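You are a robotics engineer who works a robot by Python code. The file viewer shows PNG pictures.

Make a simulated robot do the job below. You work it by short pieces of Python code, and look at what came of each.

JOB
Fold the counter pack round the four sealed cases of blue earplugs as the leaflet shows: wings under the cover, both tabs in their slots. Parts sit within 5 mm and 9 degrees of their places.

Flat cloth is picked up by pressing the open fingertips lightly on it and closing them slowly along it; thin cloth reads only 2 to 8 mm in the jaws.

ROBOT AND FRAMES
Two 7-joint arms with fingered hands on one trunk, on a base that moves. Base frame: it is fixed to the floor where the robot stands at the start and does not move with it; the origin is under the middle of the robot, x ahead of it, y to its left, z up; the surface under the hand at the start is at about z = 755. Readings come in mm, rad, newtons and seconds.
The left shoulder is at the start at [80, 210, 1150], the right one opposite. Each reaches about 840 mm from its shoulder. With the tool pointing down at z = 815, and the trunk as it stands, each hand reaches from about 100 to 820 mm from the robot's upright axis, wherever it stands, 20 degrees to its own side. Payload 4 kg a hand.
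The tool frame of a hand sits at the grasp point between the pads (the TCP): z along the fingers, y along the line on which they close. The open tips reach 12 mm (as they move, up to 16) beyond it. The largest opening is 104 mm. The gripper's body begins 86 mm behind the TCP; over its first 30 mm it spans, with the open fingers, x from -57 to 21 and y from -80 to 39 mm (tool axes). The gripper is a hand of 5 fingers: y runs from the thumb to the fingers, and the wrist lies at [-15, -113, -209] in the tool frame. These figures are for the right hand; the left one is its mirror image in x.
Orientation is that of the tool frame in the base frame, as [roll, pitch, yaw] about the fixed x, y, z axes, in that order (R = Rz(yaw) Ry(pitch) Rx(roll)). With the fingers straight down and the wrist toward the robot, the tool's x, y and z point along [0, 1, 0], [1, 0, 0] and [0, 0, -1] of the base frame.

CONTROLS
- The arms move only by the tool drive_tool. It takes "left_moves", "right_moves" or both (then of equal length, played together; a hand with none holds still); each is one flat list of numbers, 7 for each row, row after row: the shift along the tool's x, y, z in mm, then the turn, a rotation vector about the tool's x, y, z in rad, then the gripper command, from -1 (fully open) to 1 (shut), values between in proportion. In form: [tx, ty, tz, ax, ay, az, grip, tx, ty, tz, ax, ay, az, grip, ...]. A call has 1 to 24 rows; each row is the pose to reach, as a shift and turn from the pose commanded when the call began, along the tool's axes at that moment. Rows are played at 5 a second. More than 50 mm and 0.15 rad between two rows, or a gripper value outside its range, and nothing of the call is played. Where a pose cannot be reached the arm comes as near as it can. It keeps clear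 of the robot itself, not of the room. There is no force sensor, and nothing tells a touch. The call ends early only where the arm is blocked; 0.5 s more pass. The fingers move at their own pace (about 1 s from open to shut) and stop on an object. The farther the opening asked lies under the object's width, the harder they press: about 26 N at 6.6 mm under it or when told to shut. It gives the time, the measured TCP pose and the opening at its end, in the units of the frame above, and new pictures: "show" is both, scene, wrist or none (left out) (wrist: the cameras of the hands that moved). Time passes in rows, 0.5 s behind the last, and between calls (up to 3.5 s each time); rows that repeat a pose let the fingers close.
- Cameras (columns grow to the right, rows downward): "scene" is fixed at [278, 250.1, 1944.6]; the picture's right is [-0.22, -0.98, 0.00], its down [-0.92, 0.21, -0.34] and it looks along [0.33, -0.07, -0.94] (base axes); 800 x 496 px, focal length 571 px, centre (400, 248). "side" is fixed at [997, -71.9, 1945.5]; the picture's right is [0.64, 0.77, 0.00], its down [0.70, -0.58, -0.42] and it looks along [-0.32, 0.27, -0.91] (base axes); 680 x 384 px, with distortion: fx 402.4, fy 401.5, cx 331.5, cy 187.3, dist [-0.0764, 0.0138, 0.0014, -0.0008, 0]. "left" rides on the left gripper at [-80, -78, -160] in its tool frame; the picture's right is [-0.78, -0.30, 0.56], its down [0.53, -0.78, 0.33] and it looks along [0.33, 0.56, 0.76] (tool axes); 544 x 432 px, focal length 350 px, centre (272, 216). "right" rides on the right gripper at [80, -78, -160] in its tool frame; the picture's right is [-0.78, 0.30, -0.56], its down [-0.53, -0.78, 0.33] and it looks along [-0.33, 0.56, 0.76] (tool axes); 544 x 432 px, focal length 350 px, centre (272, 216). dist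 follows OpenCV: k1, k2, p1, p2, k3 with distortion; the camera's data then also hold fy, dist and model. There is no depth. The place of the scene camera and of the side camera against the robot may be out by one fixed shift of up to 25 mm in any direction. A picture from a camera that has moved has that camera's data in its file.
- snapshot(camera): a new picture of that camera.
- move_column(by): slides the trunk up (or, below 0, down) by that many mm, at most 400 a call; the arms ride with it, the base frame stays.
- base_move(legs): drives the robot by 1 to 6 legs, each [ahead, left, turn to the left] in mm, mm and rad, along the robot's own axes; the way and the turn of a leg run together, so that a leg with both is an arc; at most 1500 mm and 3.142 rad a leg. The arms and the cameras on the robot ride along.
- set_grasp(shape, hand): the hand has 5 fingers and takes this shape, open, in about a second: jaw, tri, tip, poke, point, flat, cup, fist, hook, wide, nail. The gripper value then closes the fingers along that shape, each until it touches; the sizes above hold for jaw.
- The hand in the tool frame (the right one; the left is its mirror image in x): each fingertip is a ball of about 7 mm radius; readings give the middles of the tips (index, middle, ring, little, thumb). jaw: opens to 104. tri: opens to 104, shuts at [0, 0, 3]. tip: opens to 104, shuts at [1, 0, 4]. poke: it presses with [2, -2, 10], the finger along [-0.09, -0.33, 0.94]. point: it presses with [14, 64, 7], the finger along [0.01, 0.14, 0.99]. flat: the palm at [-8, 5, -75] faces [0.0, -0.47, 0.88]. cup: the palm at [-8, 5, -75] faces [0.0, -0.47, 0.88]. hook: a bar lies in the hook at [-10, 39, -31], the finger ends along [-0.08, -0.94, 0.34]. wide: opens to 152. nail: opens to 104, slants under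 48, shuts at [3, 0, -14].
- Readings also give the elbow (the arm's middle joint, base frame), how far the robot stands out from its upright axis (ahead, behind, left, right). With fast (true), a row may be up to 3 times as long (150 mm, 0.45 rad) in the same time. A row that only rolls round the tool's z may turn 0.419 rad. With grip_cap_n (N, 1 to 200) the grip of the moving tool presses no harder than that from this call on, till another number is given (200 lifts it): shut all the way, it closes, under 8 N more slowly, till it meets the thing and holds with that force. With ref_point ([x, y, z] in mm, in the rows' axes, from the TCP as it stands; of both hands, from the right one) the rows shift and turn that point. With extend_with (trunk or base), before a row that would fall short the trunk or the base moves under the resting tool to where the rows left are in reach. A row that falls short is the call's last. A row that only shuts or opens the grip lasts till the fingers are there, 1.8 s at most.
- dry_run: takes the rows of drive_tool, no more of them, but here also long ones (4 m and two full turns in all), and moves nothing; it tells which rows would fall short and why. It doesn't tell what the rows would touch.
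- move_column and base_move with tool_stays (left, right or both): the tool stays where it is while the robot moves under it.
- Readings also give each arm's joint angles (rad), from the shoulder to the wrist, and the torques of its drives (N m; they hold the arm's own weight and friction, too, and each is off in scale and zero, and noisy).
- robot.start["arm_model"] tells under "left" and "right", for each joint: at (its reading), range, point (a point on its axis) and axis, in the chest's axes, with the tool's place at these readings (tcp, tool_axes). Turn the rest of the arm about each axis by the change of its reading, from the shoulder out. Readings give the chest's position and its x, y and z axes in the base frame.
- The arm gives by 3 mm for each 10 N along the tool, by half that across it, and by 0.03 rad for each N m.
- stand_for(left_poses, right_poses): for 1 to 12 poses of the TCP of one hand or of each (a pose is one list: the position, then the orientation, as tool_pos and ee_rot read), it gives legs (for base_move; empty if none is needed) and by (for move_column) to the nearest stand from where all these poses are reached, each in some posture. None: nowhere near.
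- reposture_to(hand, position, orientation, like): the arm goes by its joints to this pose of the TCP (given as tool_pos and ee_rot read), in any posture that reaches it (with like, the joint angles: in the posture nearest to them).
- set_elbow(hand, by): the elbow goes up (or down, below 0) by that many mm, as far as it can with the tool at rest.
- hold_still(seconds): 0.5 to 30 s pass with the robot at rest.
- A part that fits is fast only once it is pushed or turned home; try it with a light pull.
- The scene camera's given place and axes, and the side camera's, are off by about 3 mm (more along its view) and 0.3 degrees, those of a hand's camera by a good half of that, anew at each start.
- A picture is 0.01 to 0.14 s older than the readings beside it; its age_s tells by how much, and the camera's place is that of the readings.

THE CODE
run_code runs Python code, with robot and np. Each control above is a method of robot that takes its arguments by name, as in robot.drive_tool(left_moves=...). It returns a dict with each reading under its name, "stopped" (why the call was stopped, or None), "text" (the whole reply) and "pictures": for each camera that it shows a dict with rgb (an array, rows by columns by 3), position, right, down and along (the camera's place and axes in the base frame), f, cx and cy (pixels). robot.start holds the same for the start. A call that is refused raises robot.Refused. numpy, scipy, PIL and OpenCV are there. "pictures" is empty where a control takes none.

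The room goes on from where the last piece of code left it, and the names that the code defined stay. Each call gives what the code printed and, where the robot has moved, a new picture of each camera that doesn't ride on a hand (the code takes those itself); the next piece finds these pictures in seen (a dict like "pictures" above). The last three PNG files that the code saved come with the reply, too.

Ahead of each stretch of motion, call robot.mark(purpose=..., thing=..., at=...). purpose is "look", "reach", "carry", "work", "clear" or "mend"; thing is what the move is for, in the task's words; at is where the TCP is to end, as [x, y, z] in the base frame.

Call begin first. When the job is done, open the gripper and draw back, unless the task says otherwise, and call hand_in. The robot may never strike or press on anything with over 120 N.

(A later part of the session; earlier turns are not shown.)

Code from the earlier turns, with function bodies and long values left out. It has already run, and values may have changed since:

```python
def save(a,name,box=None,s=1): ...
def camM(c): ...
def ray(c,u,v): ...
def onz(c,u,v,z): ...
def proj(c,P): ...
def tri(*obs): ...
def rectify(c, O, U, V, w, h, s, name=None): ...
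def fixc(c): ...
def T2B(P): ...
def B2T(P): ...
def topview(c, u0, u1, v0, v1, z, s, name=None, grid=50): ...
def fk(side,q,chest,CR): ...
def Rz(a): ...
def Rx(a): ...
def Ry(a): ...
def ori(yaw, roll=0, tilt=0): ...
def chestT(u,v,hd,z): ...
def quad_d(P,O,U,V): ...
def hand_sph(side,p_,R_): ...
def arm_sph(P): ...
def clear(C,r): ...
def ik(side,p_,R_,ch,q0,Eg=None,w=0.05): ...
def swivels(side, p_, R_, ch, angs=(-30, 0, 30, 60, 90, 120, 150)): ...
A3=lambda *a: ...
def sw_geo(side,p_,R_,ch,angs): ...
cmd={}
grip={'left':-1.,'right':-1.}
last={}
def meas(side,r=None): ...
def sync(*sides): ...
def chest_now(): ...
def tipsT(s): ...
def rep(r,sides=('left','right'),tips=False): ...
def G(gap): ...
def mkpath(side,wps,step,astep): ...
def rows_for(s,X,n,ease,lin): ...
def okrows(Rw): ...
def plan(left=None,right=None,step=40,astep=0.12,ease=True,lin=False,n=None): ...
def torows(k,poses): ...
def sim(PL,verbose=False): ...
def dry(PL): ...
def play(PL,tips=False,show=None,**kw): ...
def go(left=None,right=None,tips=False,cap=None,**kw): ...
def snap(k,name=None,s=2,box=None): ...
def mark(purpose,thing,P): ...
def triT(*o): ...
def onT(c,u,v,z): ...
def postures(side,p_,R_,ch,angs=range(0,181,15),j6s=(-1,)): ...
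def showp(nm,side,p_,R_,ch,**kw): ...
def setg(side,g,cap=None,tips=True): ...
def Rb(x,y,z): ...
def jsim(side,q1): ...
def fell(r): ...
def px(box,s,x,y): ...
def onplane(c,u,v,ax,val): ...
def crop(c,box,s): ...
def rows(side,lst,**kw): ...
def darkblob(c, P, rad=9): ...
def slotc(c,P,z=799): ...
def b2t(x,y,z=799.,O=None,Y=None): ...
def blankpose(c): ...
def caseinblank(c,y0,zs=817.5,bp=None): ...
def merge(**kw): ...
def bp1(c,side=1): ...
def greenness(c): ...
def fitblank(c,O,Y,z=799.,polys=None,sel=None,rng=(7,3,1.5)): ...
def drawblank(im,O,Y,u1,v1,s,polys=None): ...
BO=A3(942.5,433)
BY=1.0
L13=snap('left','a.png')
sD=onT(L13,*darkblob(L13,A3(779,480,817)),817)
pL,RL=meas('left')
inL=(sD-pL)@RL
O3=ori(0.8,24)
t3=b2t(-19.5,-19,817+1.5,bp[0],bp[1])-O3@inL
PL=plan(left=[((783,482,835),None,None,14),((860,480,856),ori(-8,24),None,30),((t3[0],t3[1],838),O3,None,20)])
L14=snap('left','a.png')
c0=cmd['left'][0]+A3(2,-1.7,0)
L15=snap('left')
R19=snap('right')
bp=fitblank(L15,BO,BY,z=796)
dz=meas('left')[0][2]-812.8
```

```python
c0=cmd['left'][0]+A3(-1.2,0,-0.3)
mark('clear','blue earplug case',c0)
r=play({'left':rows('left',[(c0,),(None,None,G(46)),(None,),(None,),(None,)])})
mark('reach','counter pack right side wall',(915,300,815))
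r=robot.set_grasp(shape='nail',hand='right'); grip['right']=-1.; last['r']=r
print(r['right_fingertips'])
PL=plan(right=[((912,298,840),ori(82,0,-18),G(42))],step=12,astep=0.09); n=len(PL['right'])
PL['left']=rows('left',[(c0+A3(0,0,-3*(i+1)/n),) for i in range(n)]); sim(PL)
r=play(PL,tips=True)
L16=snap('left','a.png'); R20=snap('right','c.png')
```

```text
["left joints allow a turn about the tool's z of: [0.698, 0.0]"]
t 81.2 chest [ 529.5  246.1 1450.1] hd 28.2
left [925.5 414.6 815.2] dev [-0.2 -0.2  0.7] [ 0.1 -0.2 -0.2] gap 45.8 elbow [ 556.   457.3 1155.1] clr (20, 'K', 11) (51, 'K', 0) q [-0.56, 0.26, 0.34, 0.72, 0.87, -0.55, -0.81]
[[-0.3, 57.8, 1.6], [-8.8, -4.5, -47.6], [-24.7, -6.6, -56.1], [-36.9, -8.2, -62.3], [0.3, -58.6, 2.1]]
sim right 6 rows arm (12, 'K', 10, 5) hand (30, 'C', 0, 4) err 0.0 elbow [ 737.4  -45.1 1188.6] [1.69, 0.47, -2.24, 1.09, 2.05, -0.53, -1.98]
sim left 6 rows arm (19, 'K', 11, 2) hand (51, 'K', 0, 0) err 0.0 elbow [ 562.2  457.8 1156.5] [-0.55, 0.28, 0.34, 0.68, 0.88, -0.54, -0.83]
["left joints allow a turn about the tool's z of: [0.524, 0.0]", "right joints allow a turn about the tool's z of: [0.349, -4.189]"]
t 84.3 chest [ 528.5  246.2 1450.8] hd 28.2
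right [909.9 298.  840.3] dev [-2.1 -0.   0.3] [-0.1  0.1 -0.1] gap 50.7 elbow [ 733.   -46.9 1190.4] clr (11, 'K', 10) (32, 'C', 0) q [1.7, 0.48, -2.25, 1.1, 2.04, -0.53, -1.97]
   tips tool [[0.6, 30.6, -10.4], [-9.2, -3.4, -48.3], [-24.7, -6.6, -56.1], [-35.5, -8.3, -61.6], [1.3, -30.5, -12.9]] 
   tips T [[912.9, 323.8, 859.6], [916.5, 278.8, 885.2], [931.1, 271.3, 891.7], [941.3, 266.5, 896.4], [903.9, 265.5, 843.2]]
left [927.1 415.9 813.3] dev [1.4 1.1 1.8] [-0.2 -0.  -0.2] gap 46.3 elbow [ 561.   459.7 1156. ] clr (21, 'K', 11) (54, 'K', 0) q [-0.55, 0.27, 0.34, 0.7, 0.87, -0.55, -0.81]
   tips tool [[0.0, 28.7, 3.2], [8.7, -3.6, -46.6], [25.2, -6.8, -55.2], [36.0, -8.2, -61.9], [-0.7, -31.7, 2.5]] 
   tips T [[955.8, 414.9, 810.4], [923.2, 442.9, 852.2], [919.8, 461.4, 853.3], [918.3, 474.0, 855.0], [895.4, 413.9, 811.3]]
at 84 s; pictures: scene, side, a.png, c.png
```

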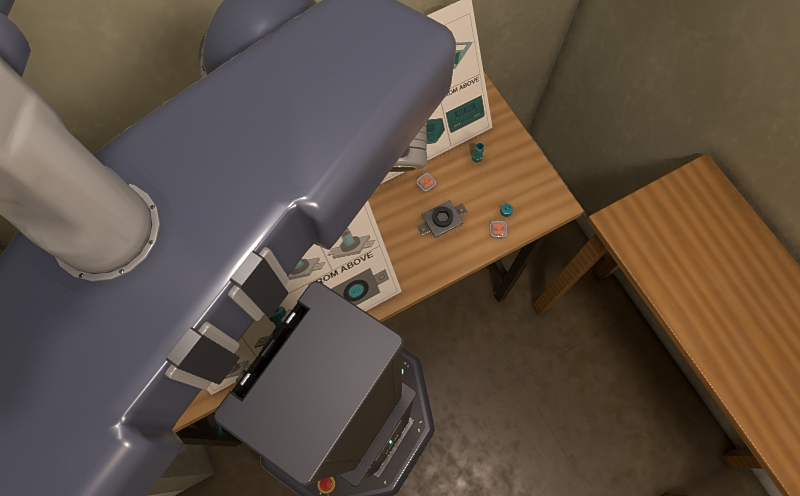

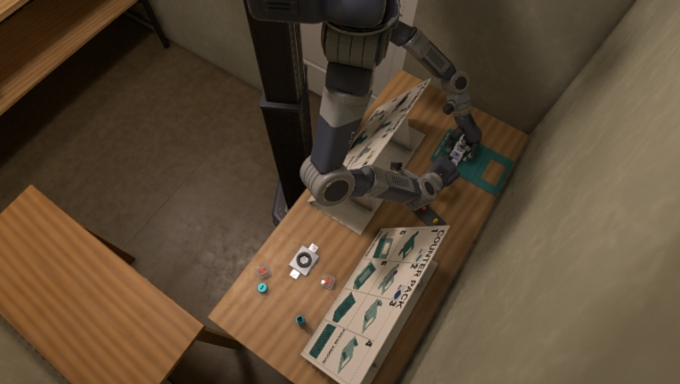

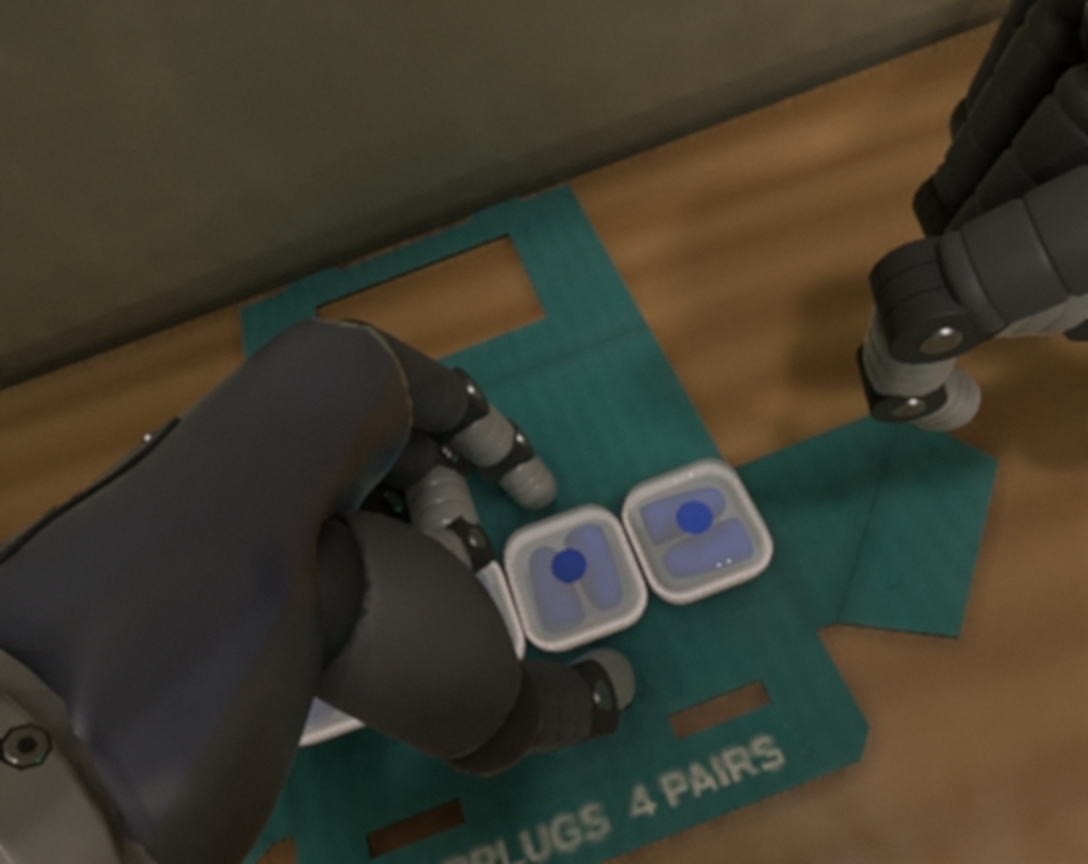

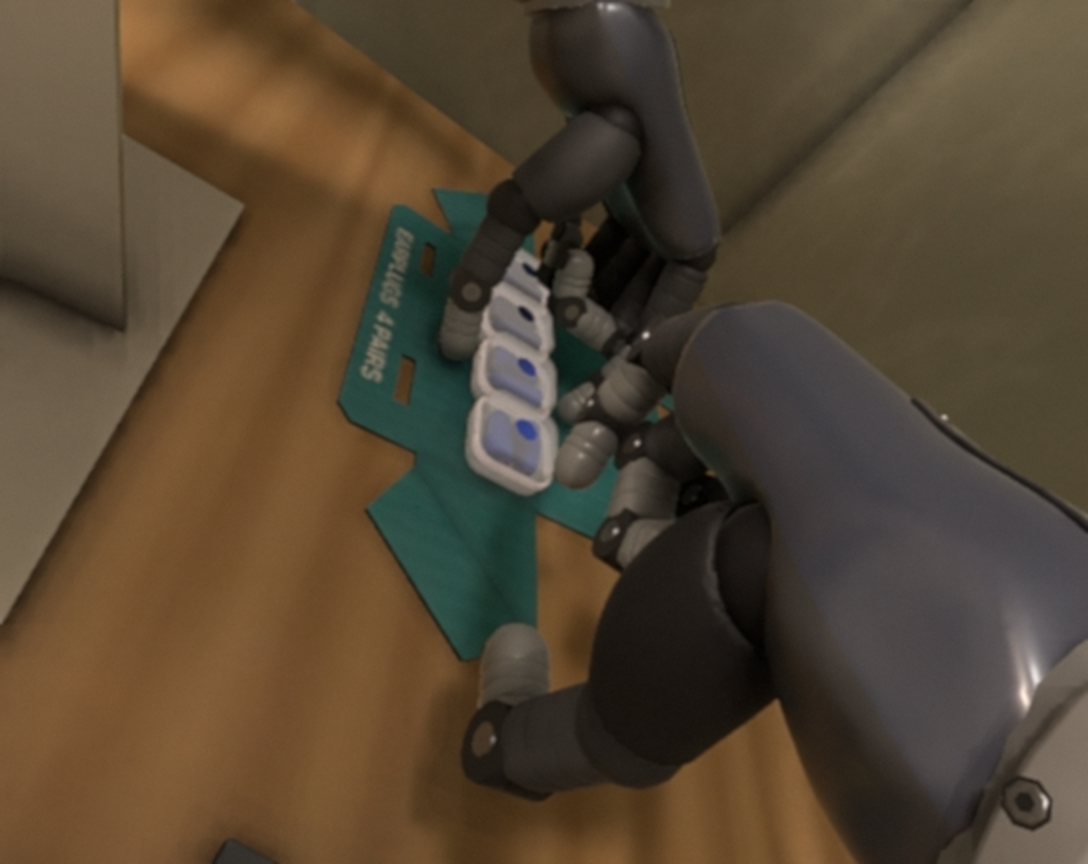

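```python
def intool(c,side,u,v,x):
    p_,R_=meas(side); o,d=ray(c,u,v); o=(B2T(o)-p_)@R_; d=B2T(d)@R_; return o+d*(x-o[0])/d[0]
print('thumb IP',intool(R20,'right',241.5,369.5,10),'tip',intool(R20,'right',257,330,1))
print('index tip',intool(R20,'right',289,233,0.6), 'DIP',intool(R20,'right',298,205,8),'PIP',intool(R20,'right',321,169,9))
p_,R_=meas('right')
for nm,a,b in (('DIP cap',(298,203),(454,203)),('PIP cap',(322,169),(470,169.5))):
    P,e=triT((R20,*a),(L16,*b)); print(nm,(P-p_)@R_,e)
save(R20,'a.png',(210,150,370,410),5); save(L16,'b.png',(400,100,544,250),8)
ch=chest_now()
for yaw,tl in ((82,-18),(90,-8),(100,-10)):
    showp('%d %d'%(yaw,tl),'right',A3(915,310,802),ori(yaw,0,tl),ch,angs=range(30,121,15))
```

```text
thumb IP [ 10.  -51.9 -28.8] tip [  1.  -30.2 -13.7]
index tip [  0.6  27.2 -12.5] DIP [  8.   36.3 -26.1] PIP [  9.   54.7 -40. ]
DIP cap [  4.9  45.9 -15.1] [2.0, 2.0]
PIP cap [  8.9  55.9 -38.5] [1.2, 1.2]
82 -18 hand (26, 'C', 0)
   sw 30 [1.71, 0.21, -1.88, 0.85, 1.72, -0.74, -2.07] E [ 703.2   26.8 1158.9] (-15, 'K')
   sw 30 [-1.43, -0.21, 1.26, 0.86, 1.72, -0.74, -2.07] E [ 703.2   26.8 1158.9] (-15, 'K')
   sw 45 [1.56, 0.31, -1.98, 0.85, 1.99, -0.64, -2.12] E [ 729.     1.6 1168. ] (-7, 'K')
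   sw 45 [-1.58, -0.32, 1.16, 0.86, 1.99, -0.64, -2.12] E [ 729.     1.6 1168. ] (-7, 'K')
   sw 60 [1.43, 0.41, -2.09, 0.85, 2.32, -0.55, -2.23] E [ 759.8  -15.7 1179.8] (10, 'K')
   sw 60 [-1.72, -0.41, 1.05, 0.86, 2.32, -0.55, -2.23] E [ 759.8  -15.7 1179.8] (10, 'K')
   sw 75 [-1.85, -0.5, 0.93, 0.86, 2.72, -0.48, -2.41] E [ 793.4  -23.9 1193.7] (28, 'C')
   sw 75 [-1.85, -0.5, 0.93, 0.86, 2.72, -0.48, -2.41] E [ 793.4  -23.9 1193.7] (28, 'C')
   sw 90 [1.25, 0.53, -2.25, 0.85, 2.86, -0.47, -2.48] E [ 805.1  -24.5 1198.7] (28, 'C')
90 -8 hand (52, 'C', 0)
   sw 30 [1.44, 0.24, -1.71, 0.93, 1.37, -0.74, -1.75] E [ 723.8   26.7 1160.1] (-1, 'K')
   sw 30 [-1.7, -0.24, 1.43, 0.93, 1.37, -0.74, -1.75] E [ 723.8   26.7 1160.1] (-1, 'K')
   sw 45 [1.36, 0.35, -1.86, 0.93, 1.59, -0.63, -1.73] E [ 753.4    2.7 1171.5] (15, 'K')
   sw 45 [-1.78, -0.36, 1.28, 0.93, 1.59, -0.63, -1.73] E [ 753.4    2.7 1171.5] (15, 'K')
   sw 60 [1.25, 0.46, -2.0, 0.93, 1.85, -0.51, -1.76] E [ 787.1  -12.5 1186.3] (38, 'K')
   sw 60 [-1.87, -0.44, 1.16, 0.93, 1.79, -0.53, -1.75] E [ 780.5  -10.4 1183.3] (33, 'K')
   sw 75 [1.14, 0.57, -2.14, 0.93, 2.18, -0.4, -1.88] E [ 822.6  -17.7 1203.6] (47, 'C')
   sw 90 [1.02, 0.66, -2.27, 0.93, 2.65, -0.33, -2.13] E [ 857.5  -12.5 1222.2] (46, 'C')
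   sw 105 [0.97, 0.7, -2.32, 0.93, 2.86, -0.31, -2.26] E [ 870.2   -7.9 1229.4] (45, 'C')
100 -10 hand (45, 'C', 0)
   sw 30 [1.13, 0.26, -1.37, 0.82, 1.39, -0.91, -1.93] E [ 743.8   39.4 1159.8] (10, 'K')
   sw 45 [1.15, 0.36, -1.63, 0.82, 1.62, -0.8, -1.92] E [ 769.5   16.6 1170.8] (28, 'K')
   sw 60 [1.11, 0.47, -1.83, 0.82, 1.88, -0.7, -1.95] E [ 799.     1.8 1185.1] (37, 'C')
   sw 75 [1.04, 0.56, -2.01, 0.82, 2.19, -0.61, -2.02] E [ 830.4   -4.1 1201.7] (34, 'C')
   sw 90 [0.95, 0.65, -2.18, 0.82, 2.54, -0.53, -2.16] E [ 861.5   -0.8 1219.6] (33, 'C')
   sw 105 [0.87, 0.72, -2.3, 0.82, 2.86, -0.5, -2.31] E [ 884.4    8.4 1233.8] (34, 'C')
at 84 s; pictures: a.png, b.png
```

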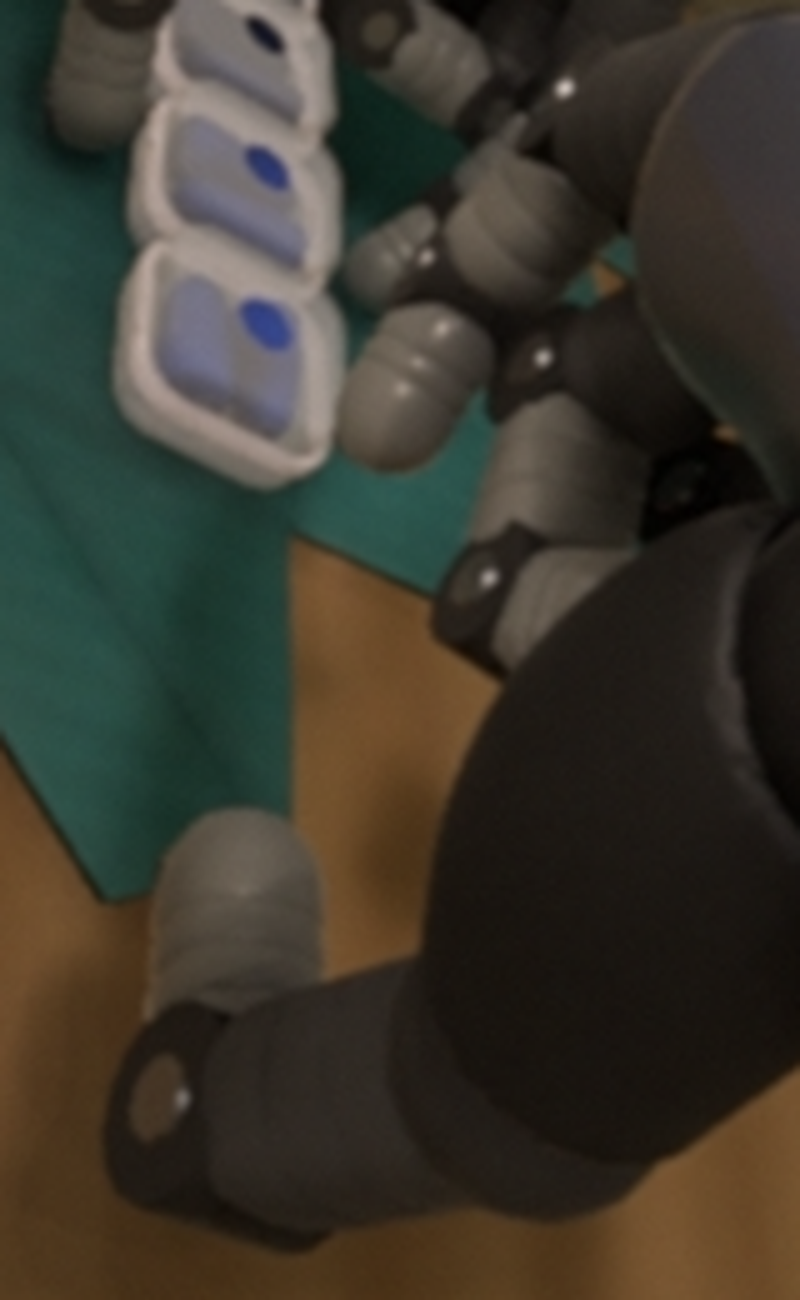

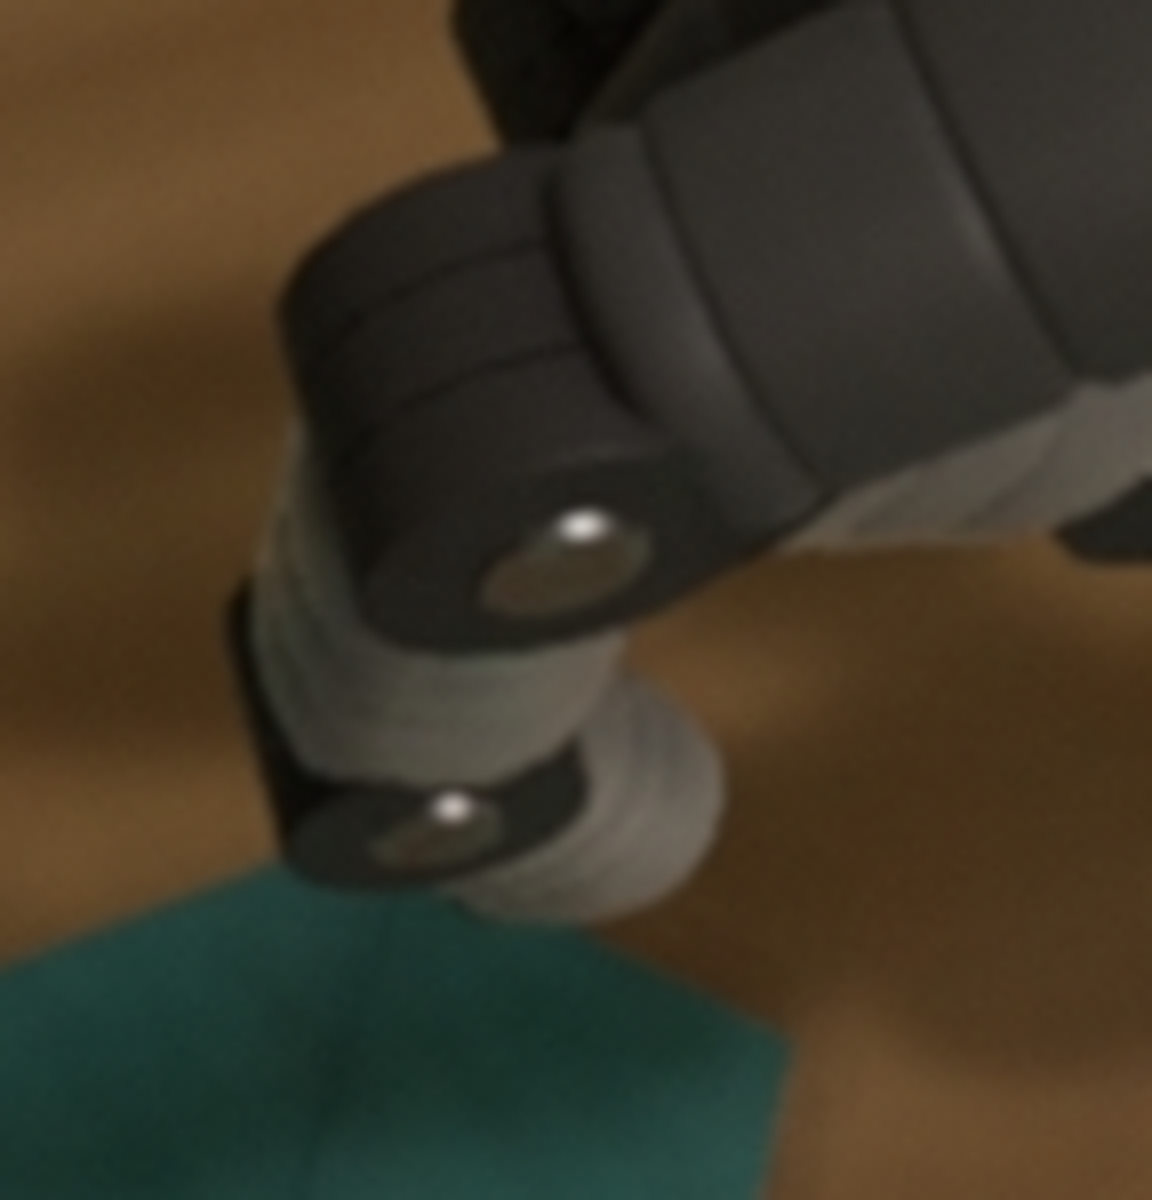

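```python
bpR=fitblank(R20,BO,BY,z=800); print(bpR, fitblank(L16,BO,BY,z=796))
TH_R=A3(0.8,-30.3,-13.2)
def at_tip(Pt,R_,tip): return A3(*Pt)-R_@tip
WT=b2t(-29.5,-144.5,800,bpR[0],bpR[1]); print(WT)
r=robot.set_elbow(hand='right',by=35); rep(r,('right',))
O1=ori(103,0,-13); d1=Rz(103)@A3(1,0,0)
P0=A3(WT[0],WT[1],813)-12*d1
PL=plan(right=[(at_tip(P0+A3(0,0,12),O1,TH_R),O1,None,12),(at_tip(P0,O1,TH_R),O1,None,8)]); sim(PL,True); dry(PL)
```

```text
(array([942.5, 432.5]), 1.08, (142, 0.13)) (array([943.6, 432.3]), 1.12, (215, 0.2))
[915.7 287.5 800. ]
t 85.6 chest [ 528.9  246.  1450.6] hd 28.2
right [910.7 297.9 839.7] dev [-1.3 -0.1 -0.3] [ 0.2 -0.1 -0. ] gap 41.8 elbow [ 805.7  -58.6 1218.9] clr (32, 'C', 13) (30, 'C', 0) q [1.4, 0.65, -2.39, 1.1, 2.82, -0.38, -2.4]
0 [911.9 300.5 836.3] [ 835.9  -49.7 1228.4] (26, 'C', 13) (25, 'C', 0) 0.0 [1.24, 0.69, -2.35, 1.04, 2.81, -0.42, -2.35]
1 [911.8 303.2 831. ] [ 862.6  -32.2 1235.9] (26, 'C', 12) (25, 'C', 0) 0.0 [1.09, 0.73, -2.33, 0.98, 2.8, -0.49, -2.32]
2 [911.8 305.7 824.7] [ 878.8  -14.7 1239.1] (24, 'C', 12) (32, 'C', 0) 0.0 [0.98, 0.75, -2.31, 0.91, 2.78, -0.55, -2.3]
3 [911.9 307.8 818.3] [ 881.7   -4.8 1236.6] (25, 'C', 12) (36, 'C', 0) 0.0 [0.93, 0.73, -2.29, 0.86, 2.78, -0.58, -2.3]
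4 [912.  308.1 812. ] [ 879.    -0.2 1232.2] (24, 'C', 12) (36, 'C', 0) 0.0 [0.91, 0.71, -2.27, 0.82, 2.78, -0.59, -2.32]
5 [911.9 307.6 807. ] [ 876.7    3.1 1228.8] (23, 'C', 12) (35, 'C', 0) 0.0 [0.9, 0.7, -2.26, 0.79, 2.79, -0.61, -2.33]
sim right 6 rows arm (23, 'C', 12, 5) hand (25, 'C', 0, 0) err 0.0 elbow [ 876.7    3.1 1228.8] [0.9, 0.7, -2.26, 0.79, 2.79, -0.61, -2.33]
every row is in reach
right fingertips at the last pose, as now bent (base frame): [[782.0, 562.0, 827.0], [810.0, 532.0, 852.0], [826.0, 536.0, 859.0], [837.0, 539.0, 866.0], [809.0, 513.0, 815.0]]
at 86 s; pictures: scene, side
```

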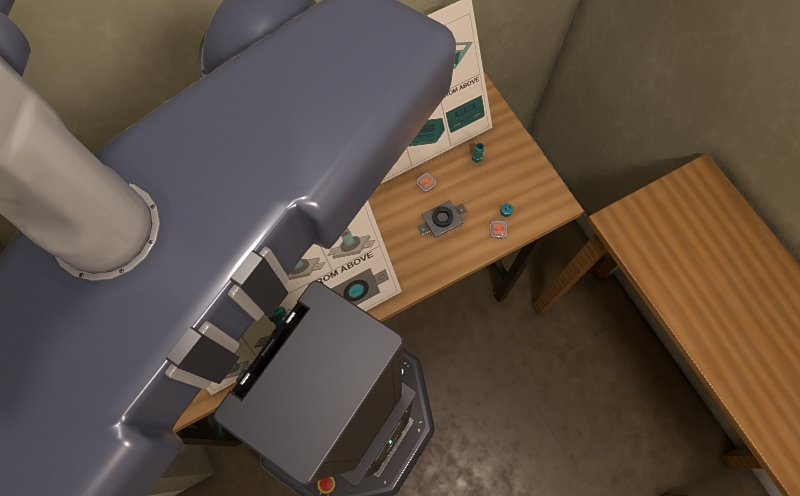

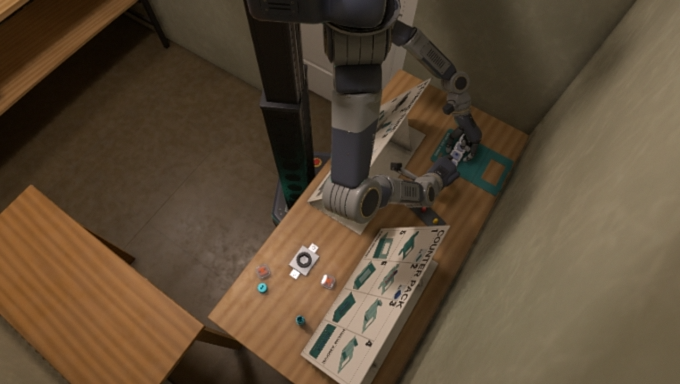

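```python
TH_R=np.array(last['r']['right_fingertips'][4]); print(last['r']['right_fingertips'])
O1=ori(100,0,-12); d1=Rz(100)@A3(1,0,0)
P0=A3(WT[0],WT[1],813)-12*d1
PL=plan(right=[(at_tip(P0+A3(0,0,12),O1,TH_R),O1,None,12),(at_tip(P0,O1,TH_R),O1,None,8)]); sim(PL)
r=play(PL,tips=True)
L17=snap('left','a.png'); R21=snap('right','b.png')
```

```text
[[0.7, 28.0, -14.9], [-9.5, -4.2, -46.5], [-24.6, -6.7, -55.2], [-35.5, -8.3, -61.6], [0.9, -28.8, -15.2]]
sim right 5 rows arm (26, 'C', 12, 4) hand (26, 'C', 0, 0) err 0.0 elbow [ 873.1   -0.8 1227.6] [0.93, 0.69, -2.27, 0.81, 2.79, -0.55, -2.32]
["right joints allow a turn about the tool's z of: [1.222, -1.745]"]
t 86.9 chest [ 528.9  246.3 1451.3] hd 28.2
right [913.3 304.4 802.3] dev [ 0.  -2.2 -1.8] [ 0.1  0.1 -0.1] gap 41.8 elbow [ 851.3   -9.9 1214.6] clr (24, 'C', 12) (33, 'C', 0) q [1.01, 0.64, -2.17, 0.82, 2.54, -0.58, -2.21]
   tips tool [[0.7, 28.0, -14.9], [-9.5, -4.2, -46.5], [-24.6, -6.7, -55.2], [-35.5, -8.3, -61.6], [0.9, -28.8, -15.2]] 
   tips T [[908.5, 328.2, 822.7], [925.1, 292.4, 846.9], [940.7, 290.8, 854.9], [951.9, 289.8, 860.8], [917.8, 273.4, 811.1]]
at 87 s; pictures: scene, side, a.png, b.png
```

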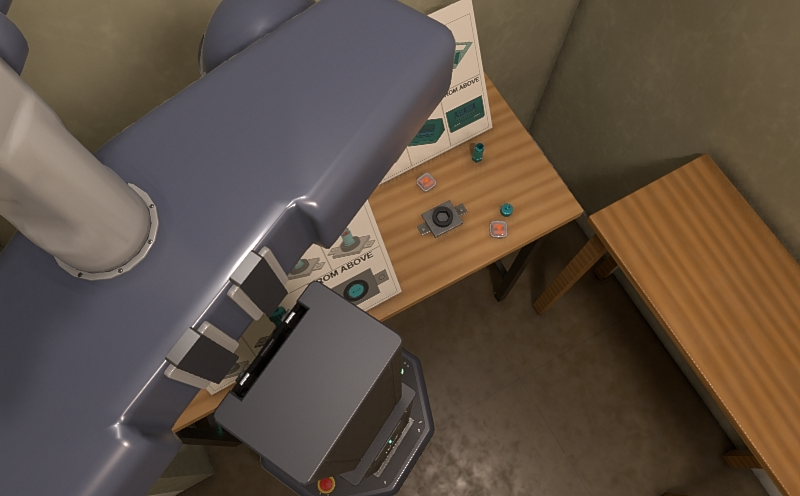

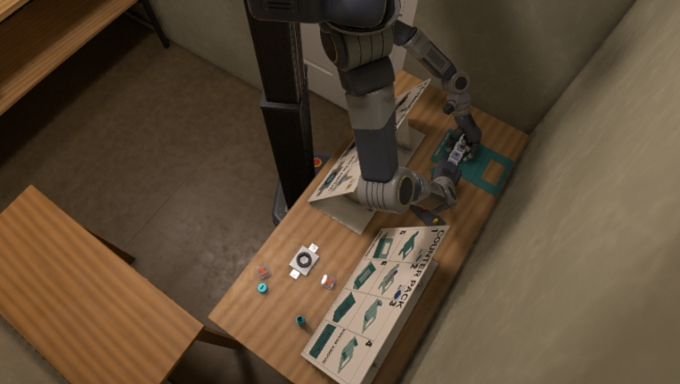

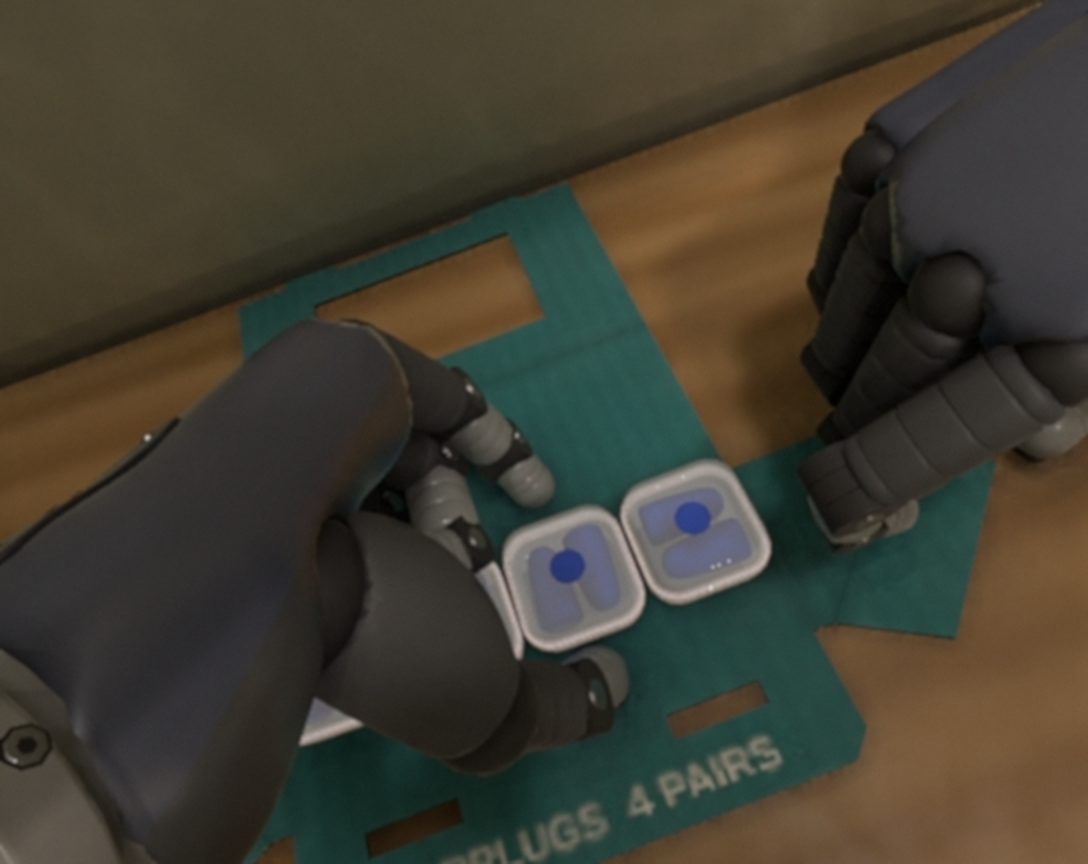

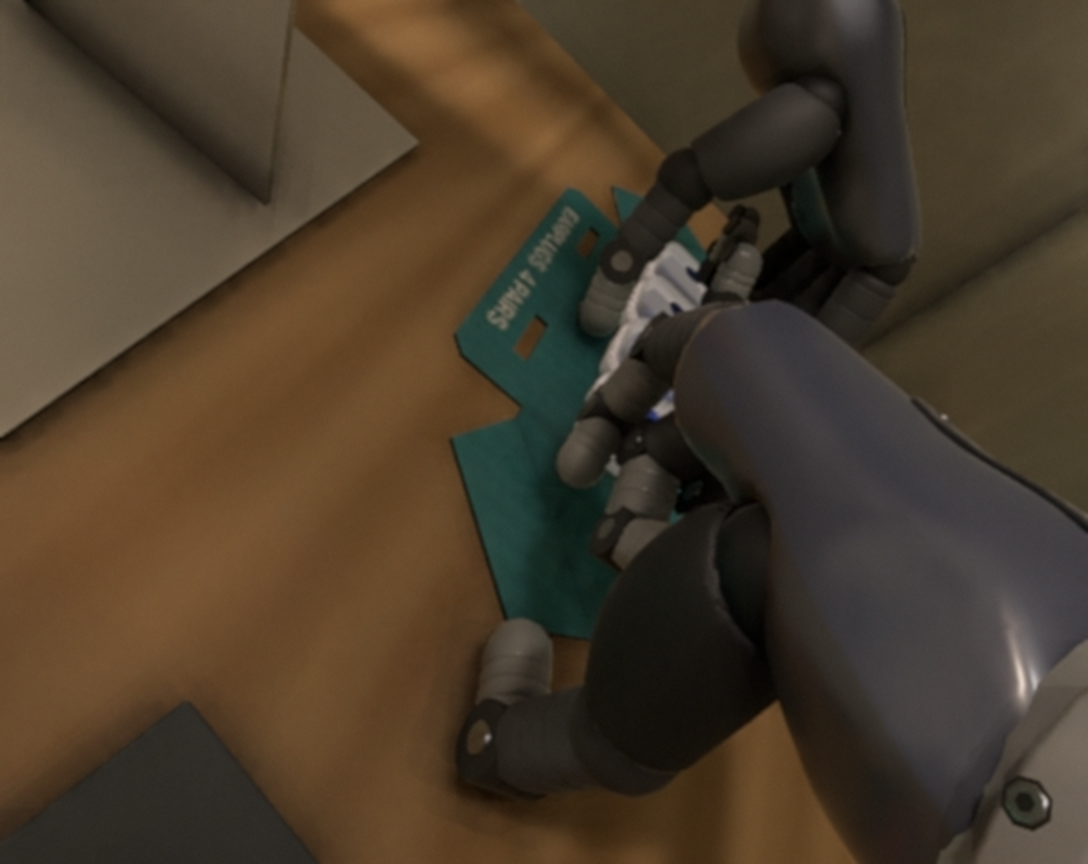

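```python
print(cmd['right'][0],cmd['left'][0],grip, last['r']['clock'])
L17=snap('left'); R21=snap('right')
im=np.asarray(L17['rgb']).astype(float); save(np.clip(255*(im/160)**0.8,0,255),'a.png',(464,180,544,260),12)
save(R21,'b.png',(210,270,330,410),7)
def uvT(c,P): return proj(c,T2B(P))
print(uvT(L17,[917.8,273.4,811.1]),uvT(L17,[915.7,287.5,796]))
for z in (796,798,800): print(onT(L17,507.5,225.5,z),onT(L17,517,231,z))
```

```text
[913.3 306.6 804.1] [925.7 414.8 811.5] {'left': 0.11538461538461542, 'right': 0.1923076923076923} 86.9
[[528.1 207.5]] [[496.5 233. ]]
[917.6 279.4 796. ] [912.7 277.1 796. ]
[916.9 280.7 798. ] [912.  278.4 798. ]
[916.2 282.  800. ] [911.4 279.7 800. ]
at 87 s; pictures: a.png, b.png
```

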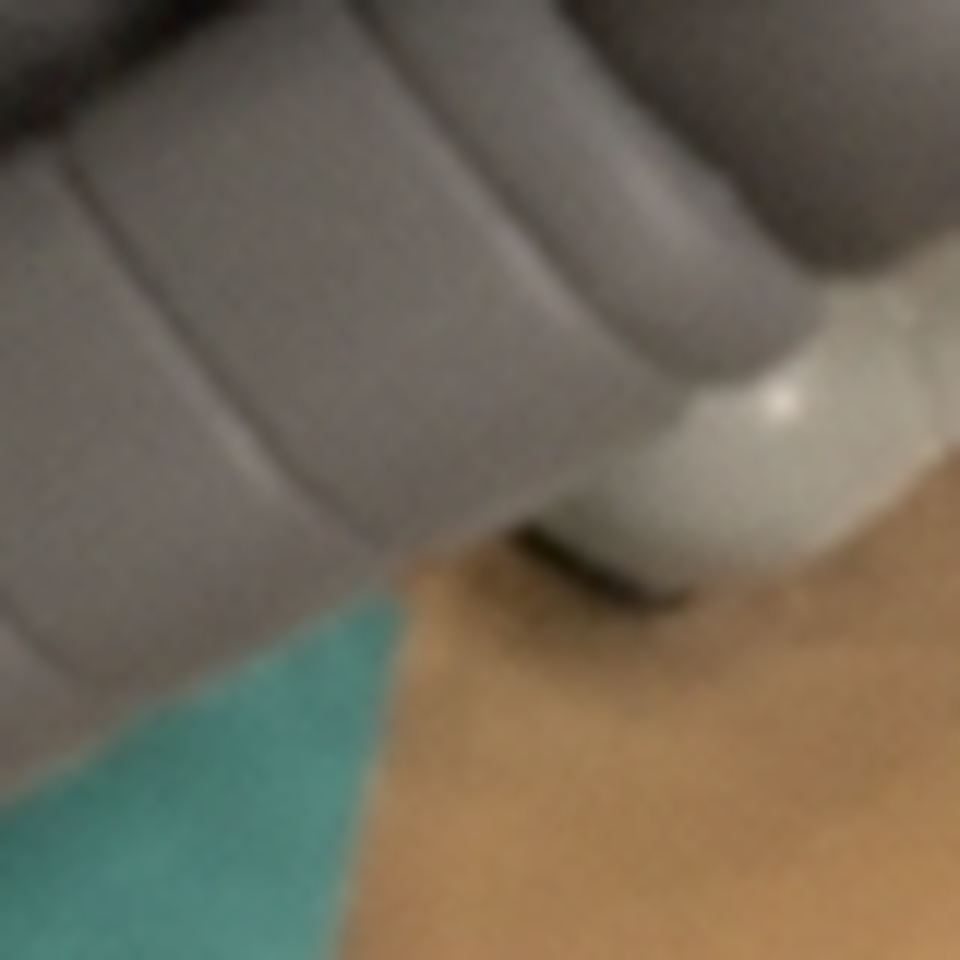

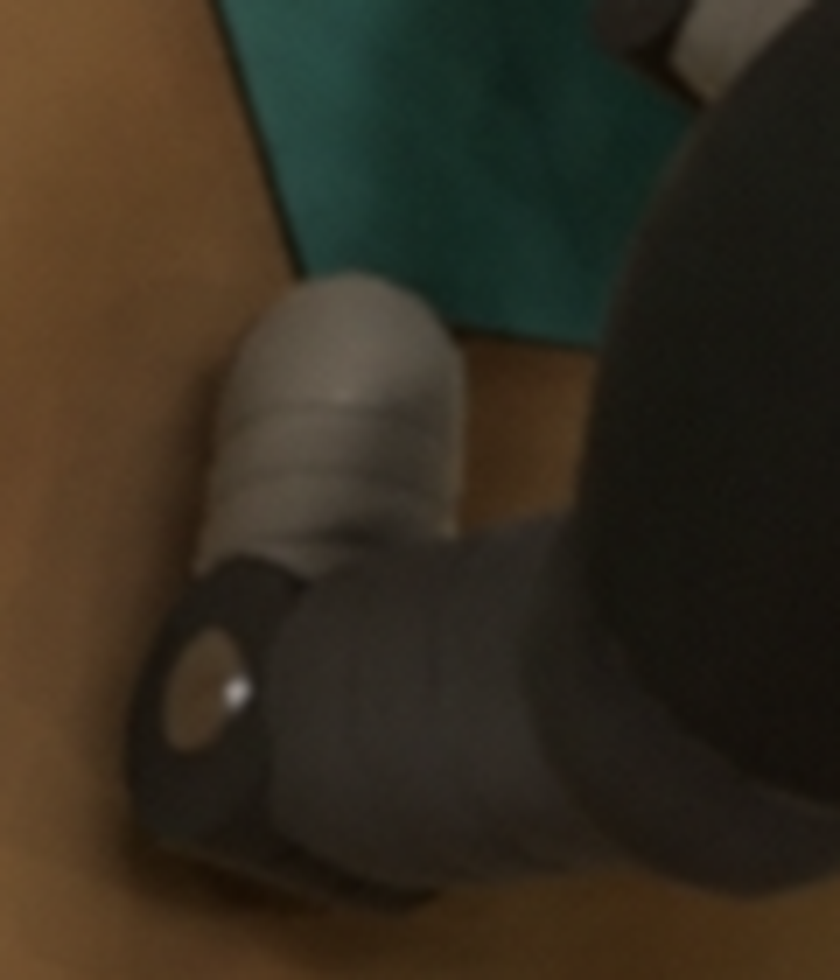

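```python
mark('work','counter pack right side wall',(915,320,800))
c0=cmd['right'][0]
def camz(c,**kw):
    # height of the blank's plane as this camera sees it (smallest fit residual)
    best=[]
    for z in np.arange(790,808,1.0):
        f=fitblank(c,BO,BY,z=z,**kw); best.append((f[2][1],z,f[0]))
    return min(best,key=lambda x:x[0])
r=play({'right':rows('right',[(c0+A3(0,-1,-2.5),),(c0+A3(0,-1,-5.5),)])},tips=True)
print(r['right_joint torques'])
R22=snap('right'); L18=snap('left')
im=np.asarray(L18['rgb']).astype(float); save(np.clip(255*(im/160)**0.8,0,255),'a.png',(464,180,544,260),12)
save(R22,'b.png',(210,270,330,410),7)
print(camz(R21),camz(R22))
```

```text
["right joints allow a turn about the tool's z of: [1.222, -1.745]"]
t 87.6 chest [ 528.6  246.2 1451.3] hd 28.2
right [912.3 304.3 799. ] dev [-0.9 -1.4  0.4] [ 0.1  0.1 -0.1] gap 41.8 elbow [ 839.    -3.7 1211.2] clr (25, 'C', 12) (33, 'C', 0) q [1.03, 0.6, -2.12, 0.8, 2.45, -0.6, -2.18]
   tips tool [[0.7, 28.0, -14.9], [-9.5, -4.2, -46.5], [-24.6, -6.7, -55.2], [-35.5, -8.3, -61.6], [1.4, -27.9, -15.1]] 
   tips T [[907.5, 328.1, 819.4], [924.1, 292.3, 843.6], [939.7, 290.7, 851.6], [951.0, 289.7, 857.5], [916.2, 274.0, 807.9]]
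[-1.41, 5.93, 1.96, 3.46, 0.31, -0.24, 0.01]
(0.09, np.float64(801.0), array([941. , 431.8])) (0.08, np.float64(799.0), array([943.4, 432.6]))
at 88 s; pictures: scene, side, a.png, b.png
```

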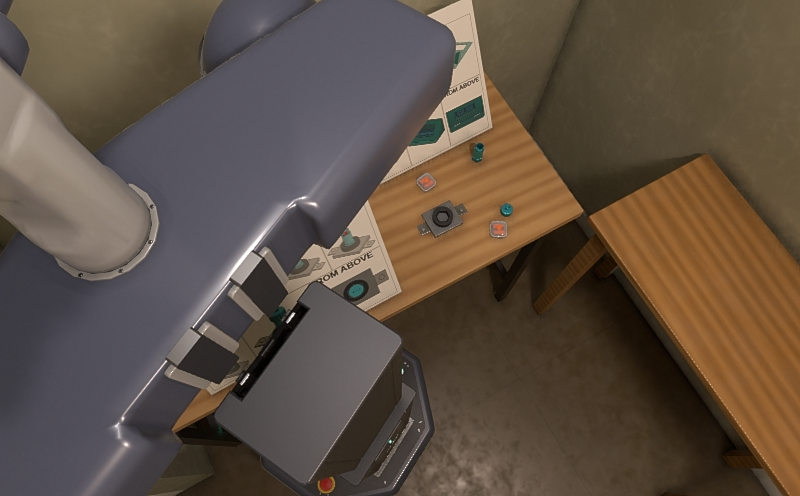

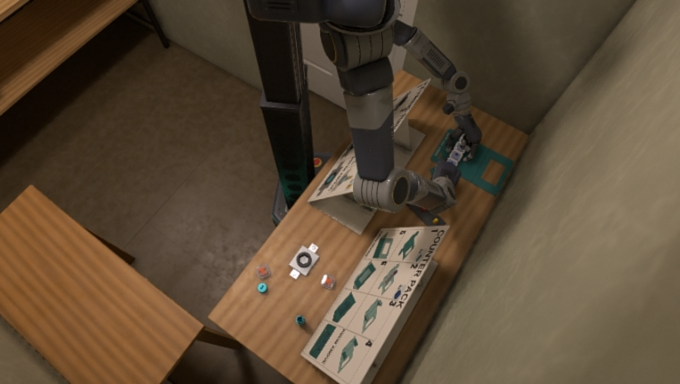

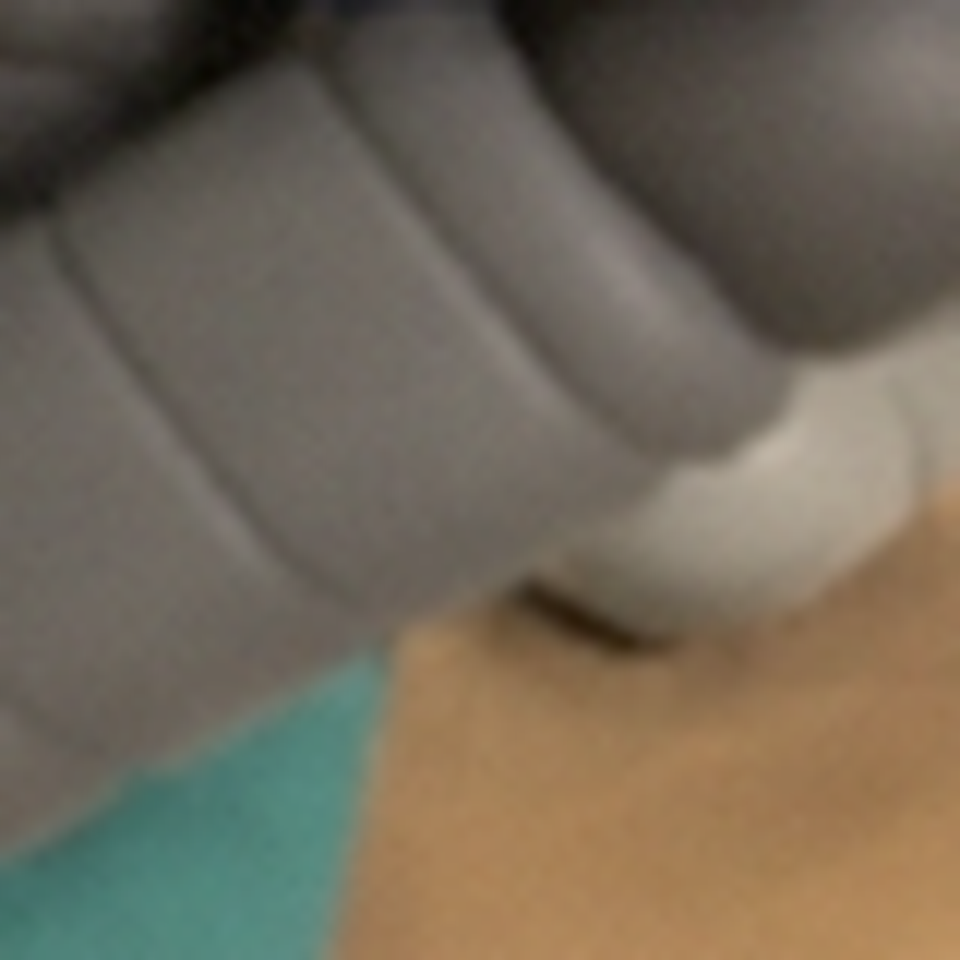

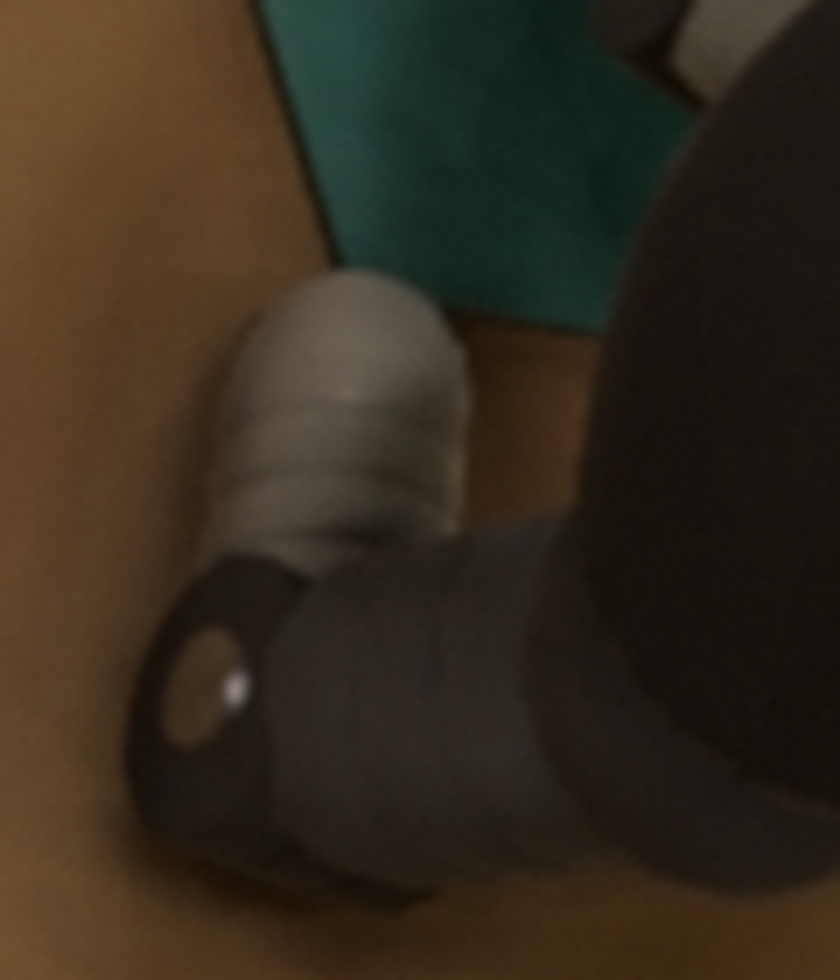

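```python
c0=cmd['right'][0]+A3(0.5,0,-0.7)
r=play({'right':rows('right',[(c0+d1*k,) for k in (2,5,8,10.5,12.5)])},tips=True)
print(r['right_joint torques'])
R23=snap('right'); L19=snap('left','c.png')
im=np.asarray(L19['rgb']).astype(float); save(np.clip(255*(im/160)**0.8,0,255),'a.png',(400,190,544,334),7)
save(R23,'b.png',(200,190,350,410),5)
print(fitblank(L18,BO,BY,z=796),fitblank(L19,BO,BY,z=796))
```

```text
["right joints allow a turn about the tool's z of: [1.396, -1.745]"]
t 89.1 chest [ 528.2  245.4 1449.5] hd 28.2
right [913.5 313.7 799.3] dev [ 1.9 -4.3  1.4] [-0.6 -0.2 -0.4] gap 42.4 elbow [ 838.5   -1.9 1210.1] clr (32, 'C', 12) (44, 'C', 0) q [1.0, 0.59, -2.08, 0.8, 2.39, -0.58, -2.13]
   tips tool [[0.7, 28.0, -14.9], [-9.5, -4.2, -46.5], [-24.6, -6.7, -55.2], [-35.5, -8.3, -61.6], [1.9, -30.3, -15.5]] 
   tips T [[908.7, 337.7, 819.4], [925.0, 302.2, 844.1], [940.6, 300.6, 852.1], [951.8, 299.6, 858.1], [917.1, 281.1, 808.5]]
[-2.07, 2.71, 1.96, 5.8, 0.76, -0.25, -0.08]
(array([943.2, 431.5]), 1.1, (209, 0.19)) (array([943.1, 433.9]), 1.36, (199, 0.18))
at 89 s; pictures: scene, side, c.png, a.png, b.png
```

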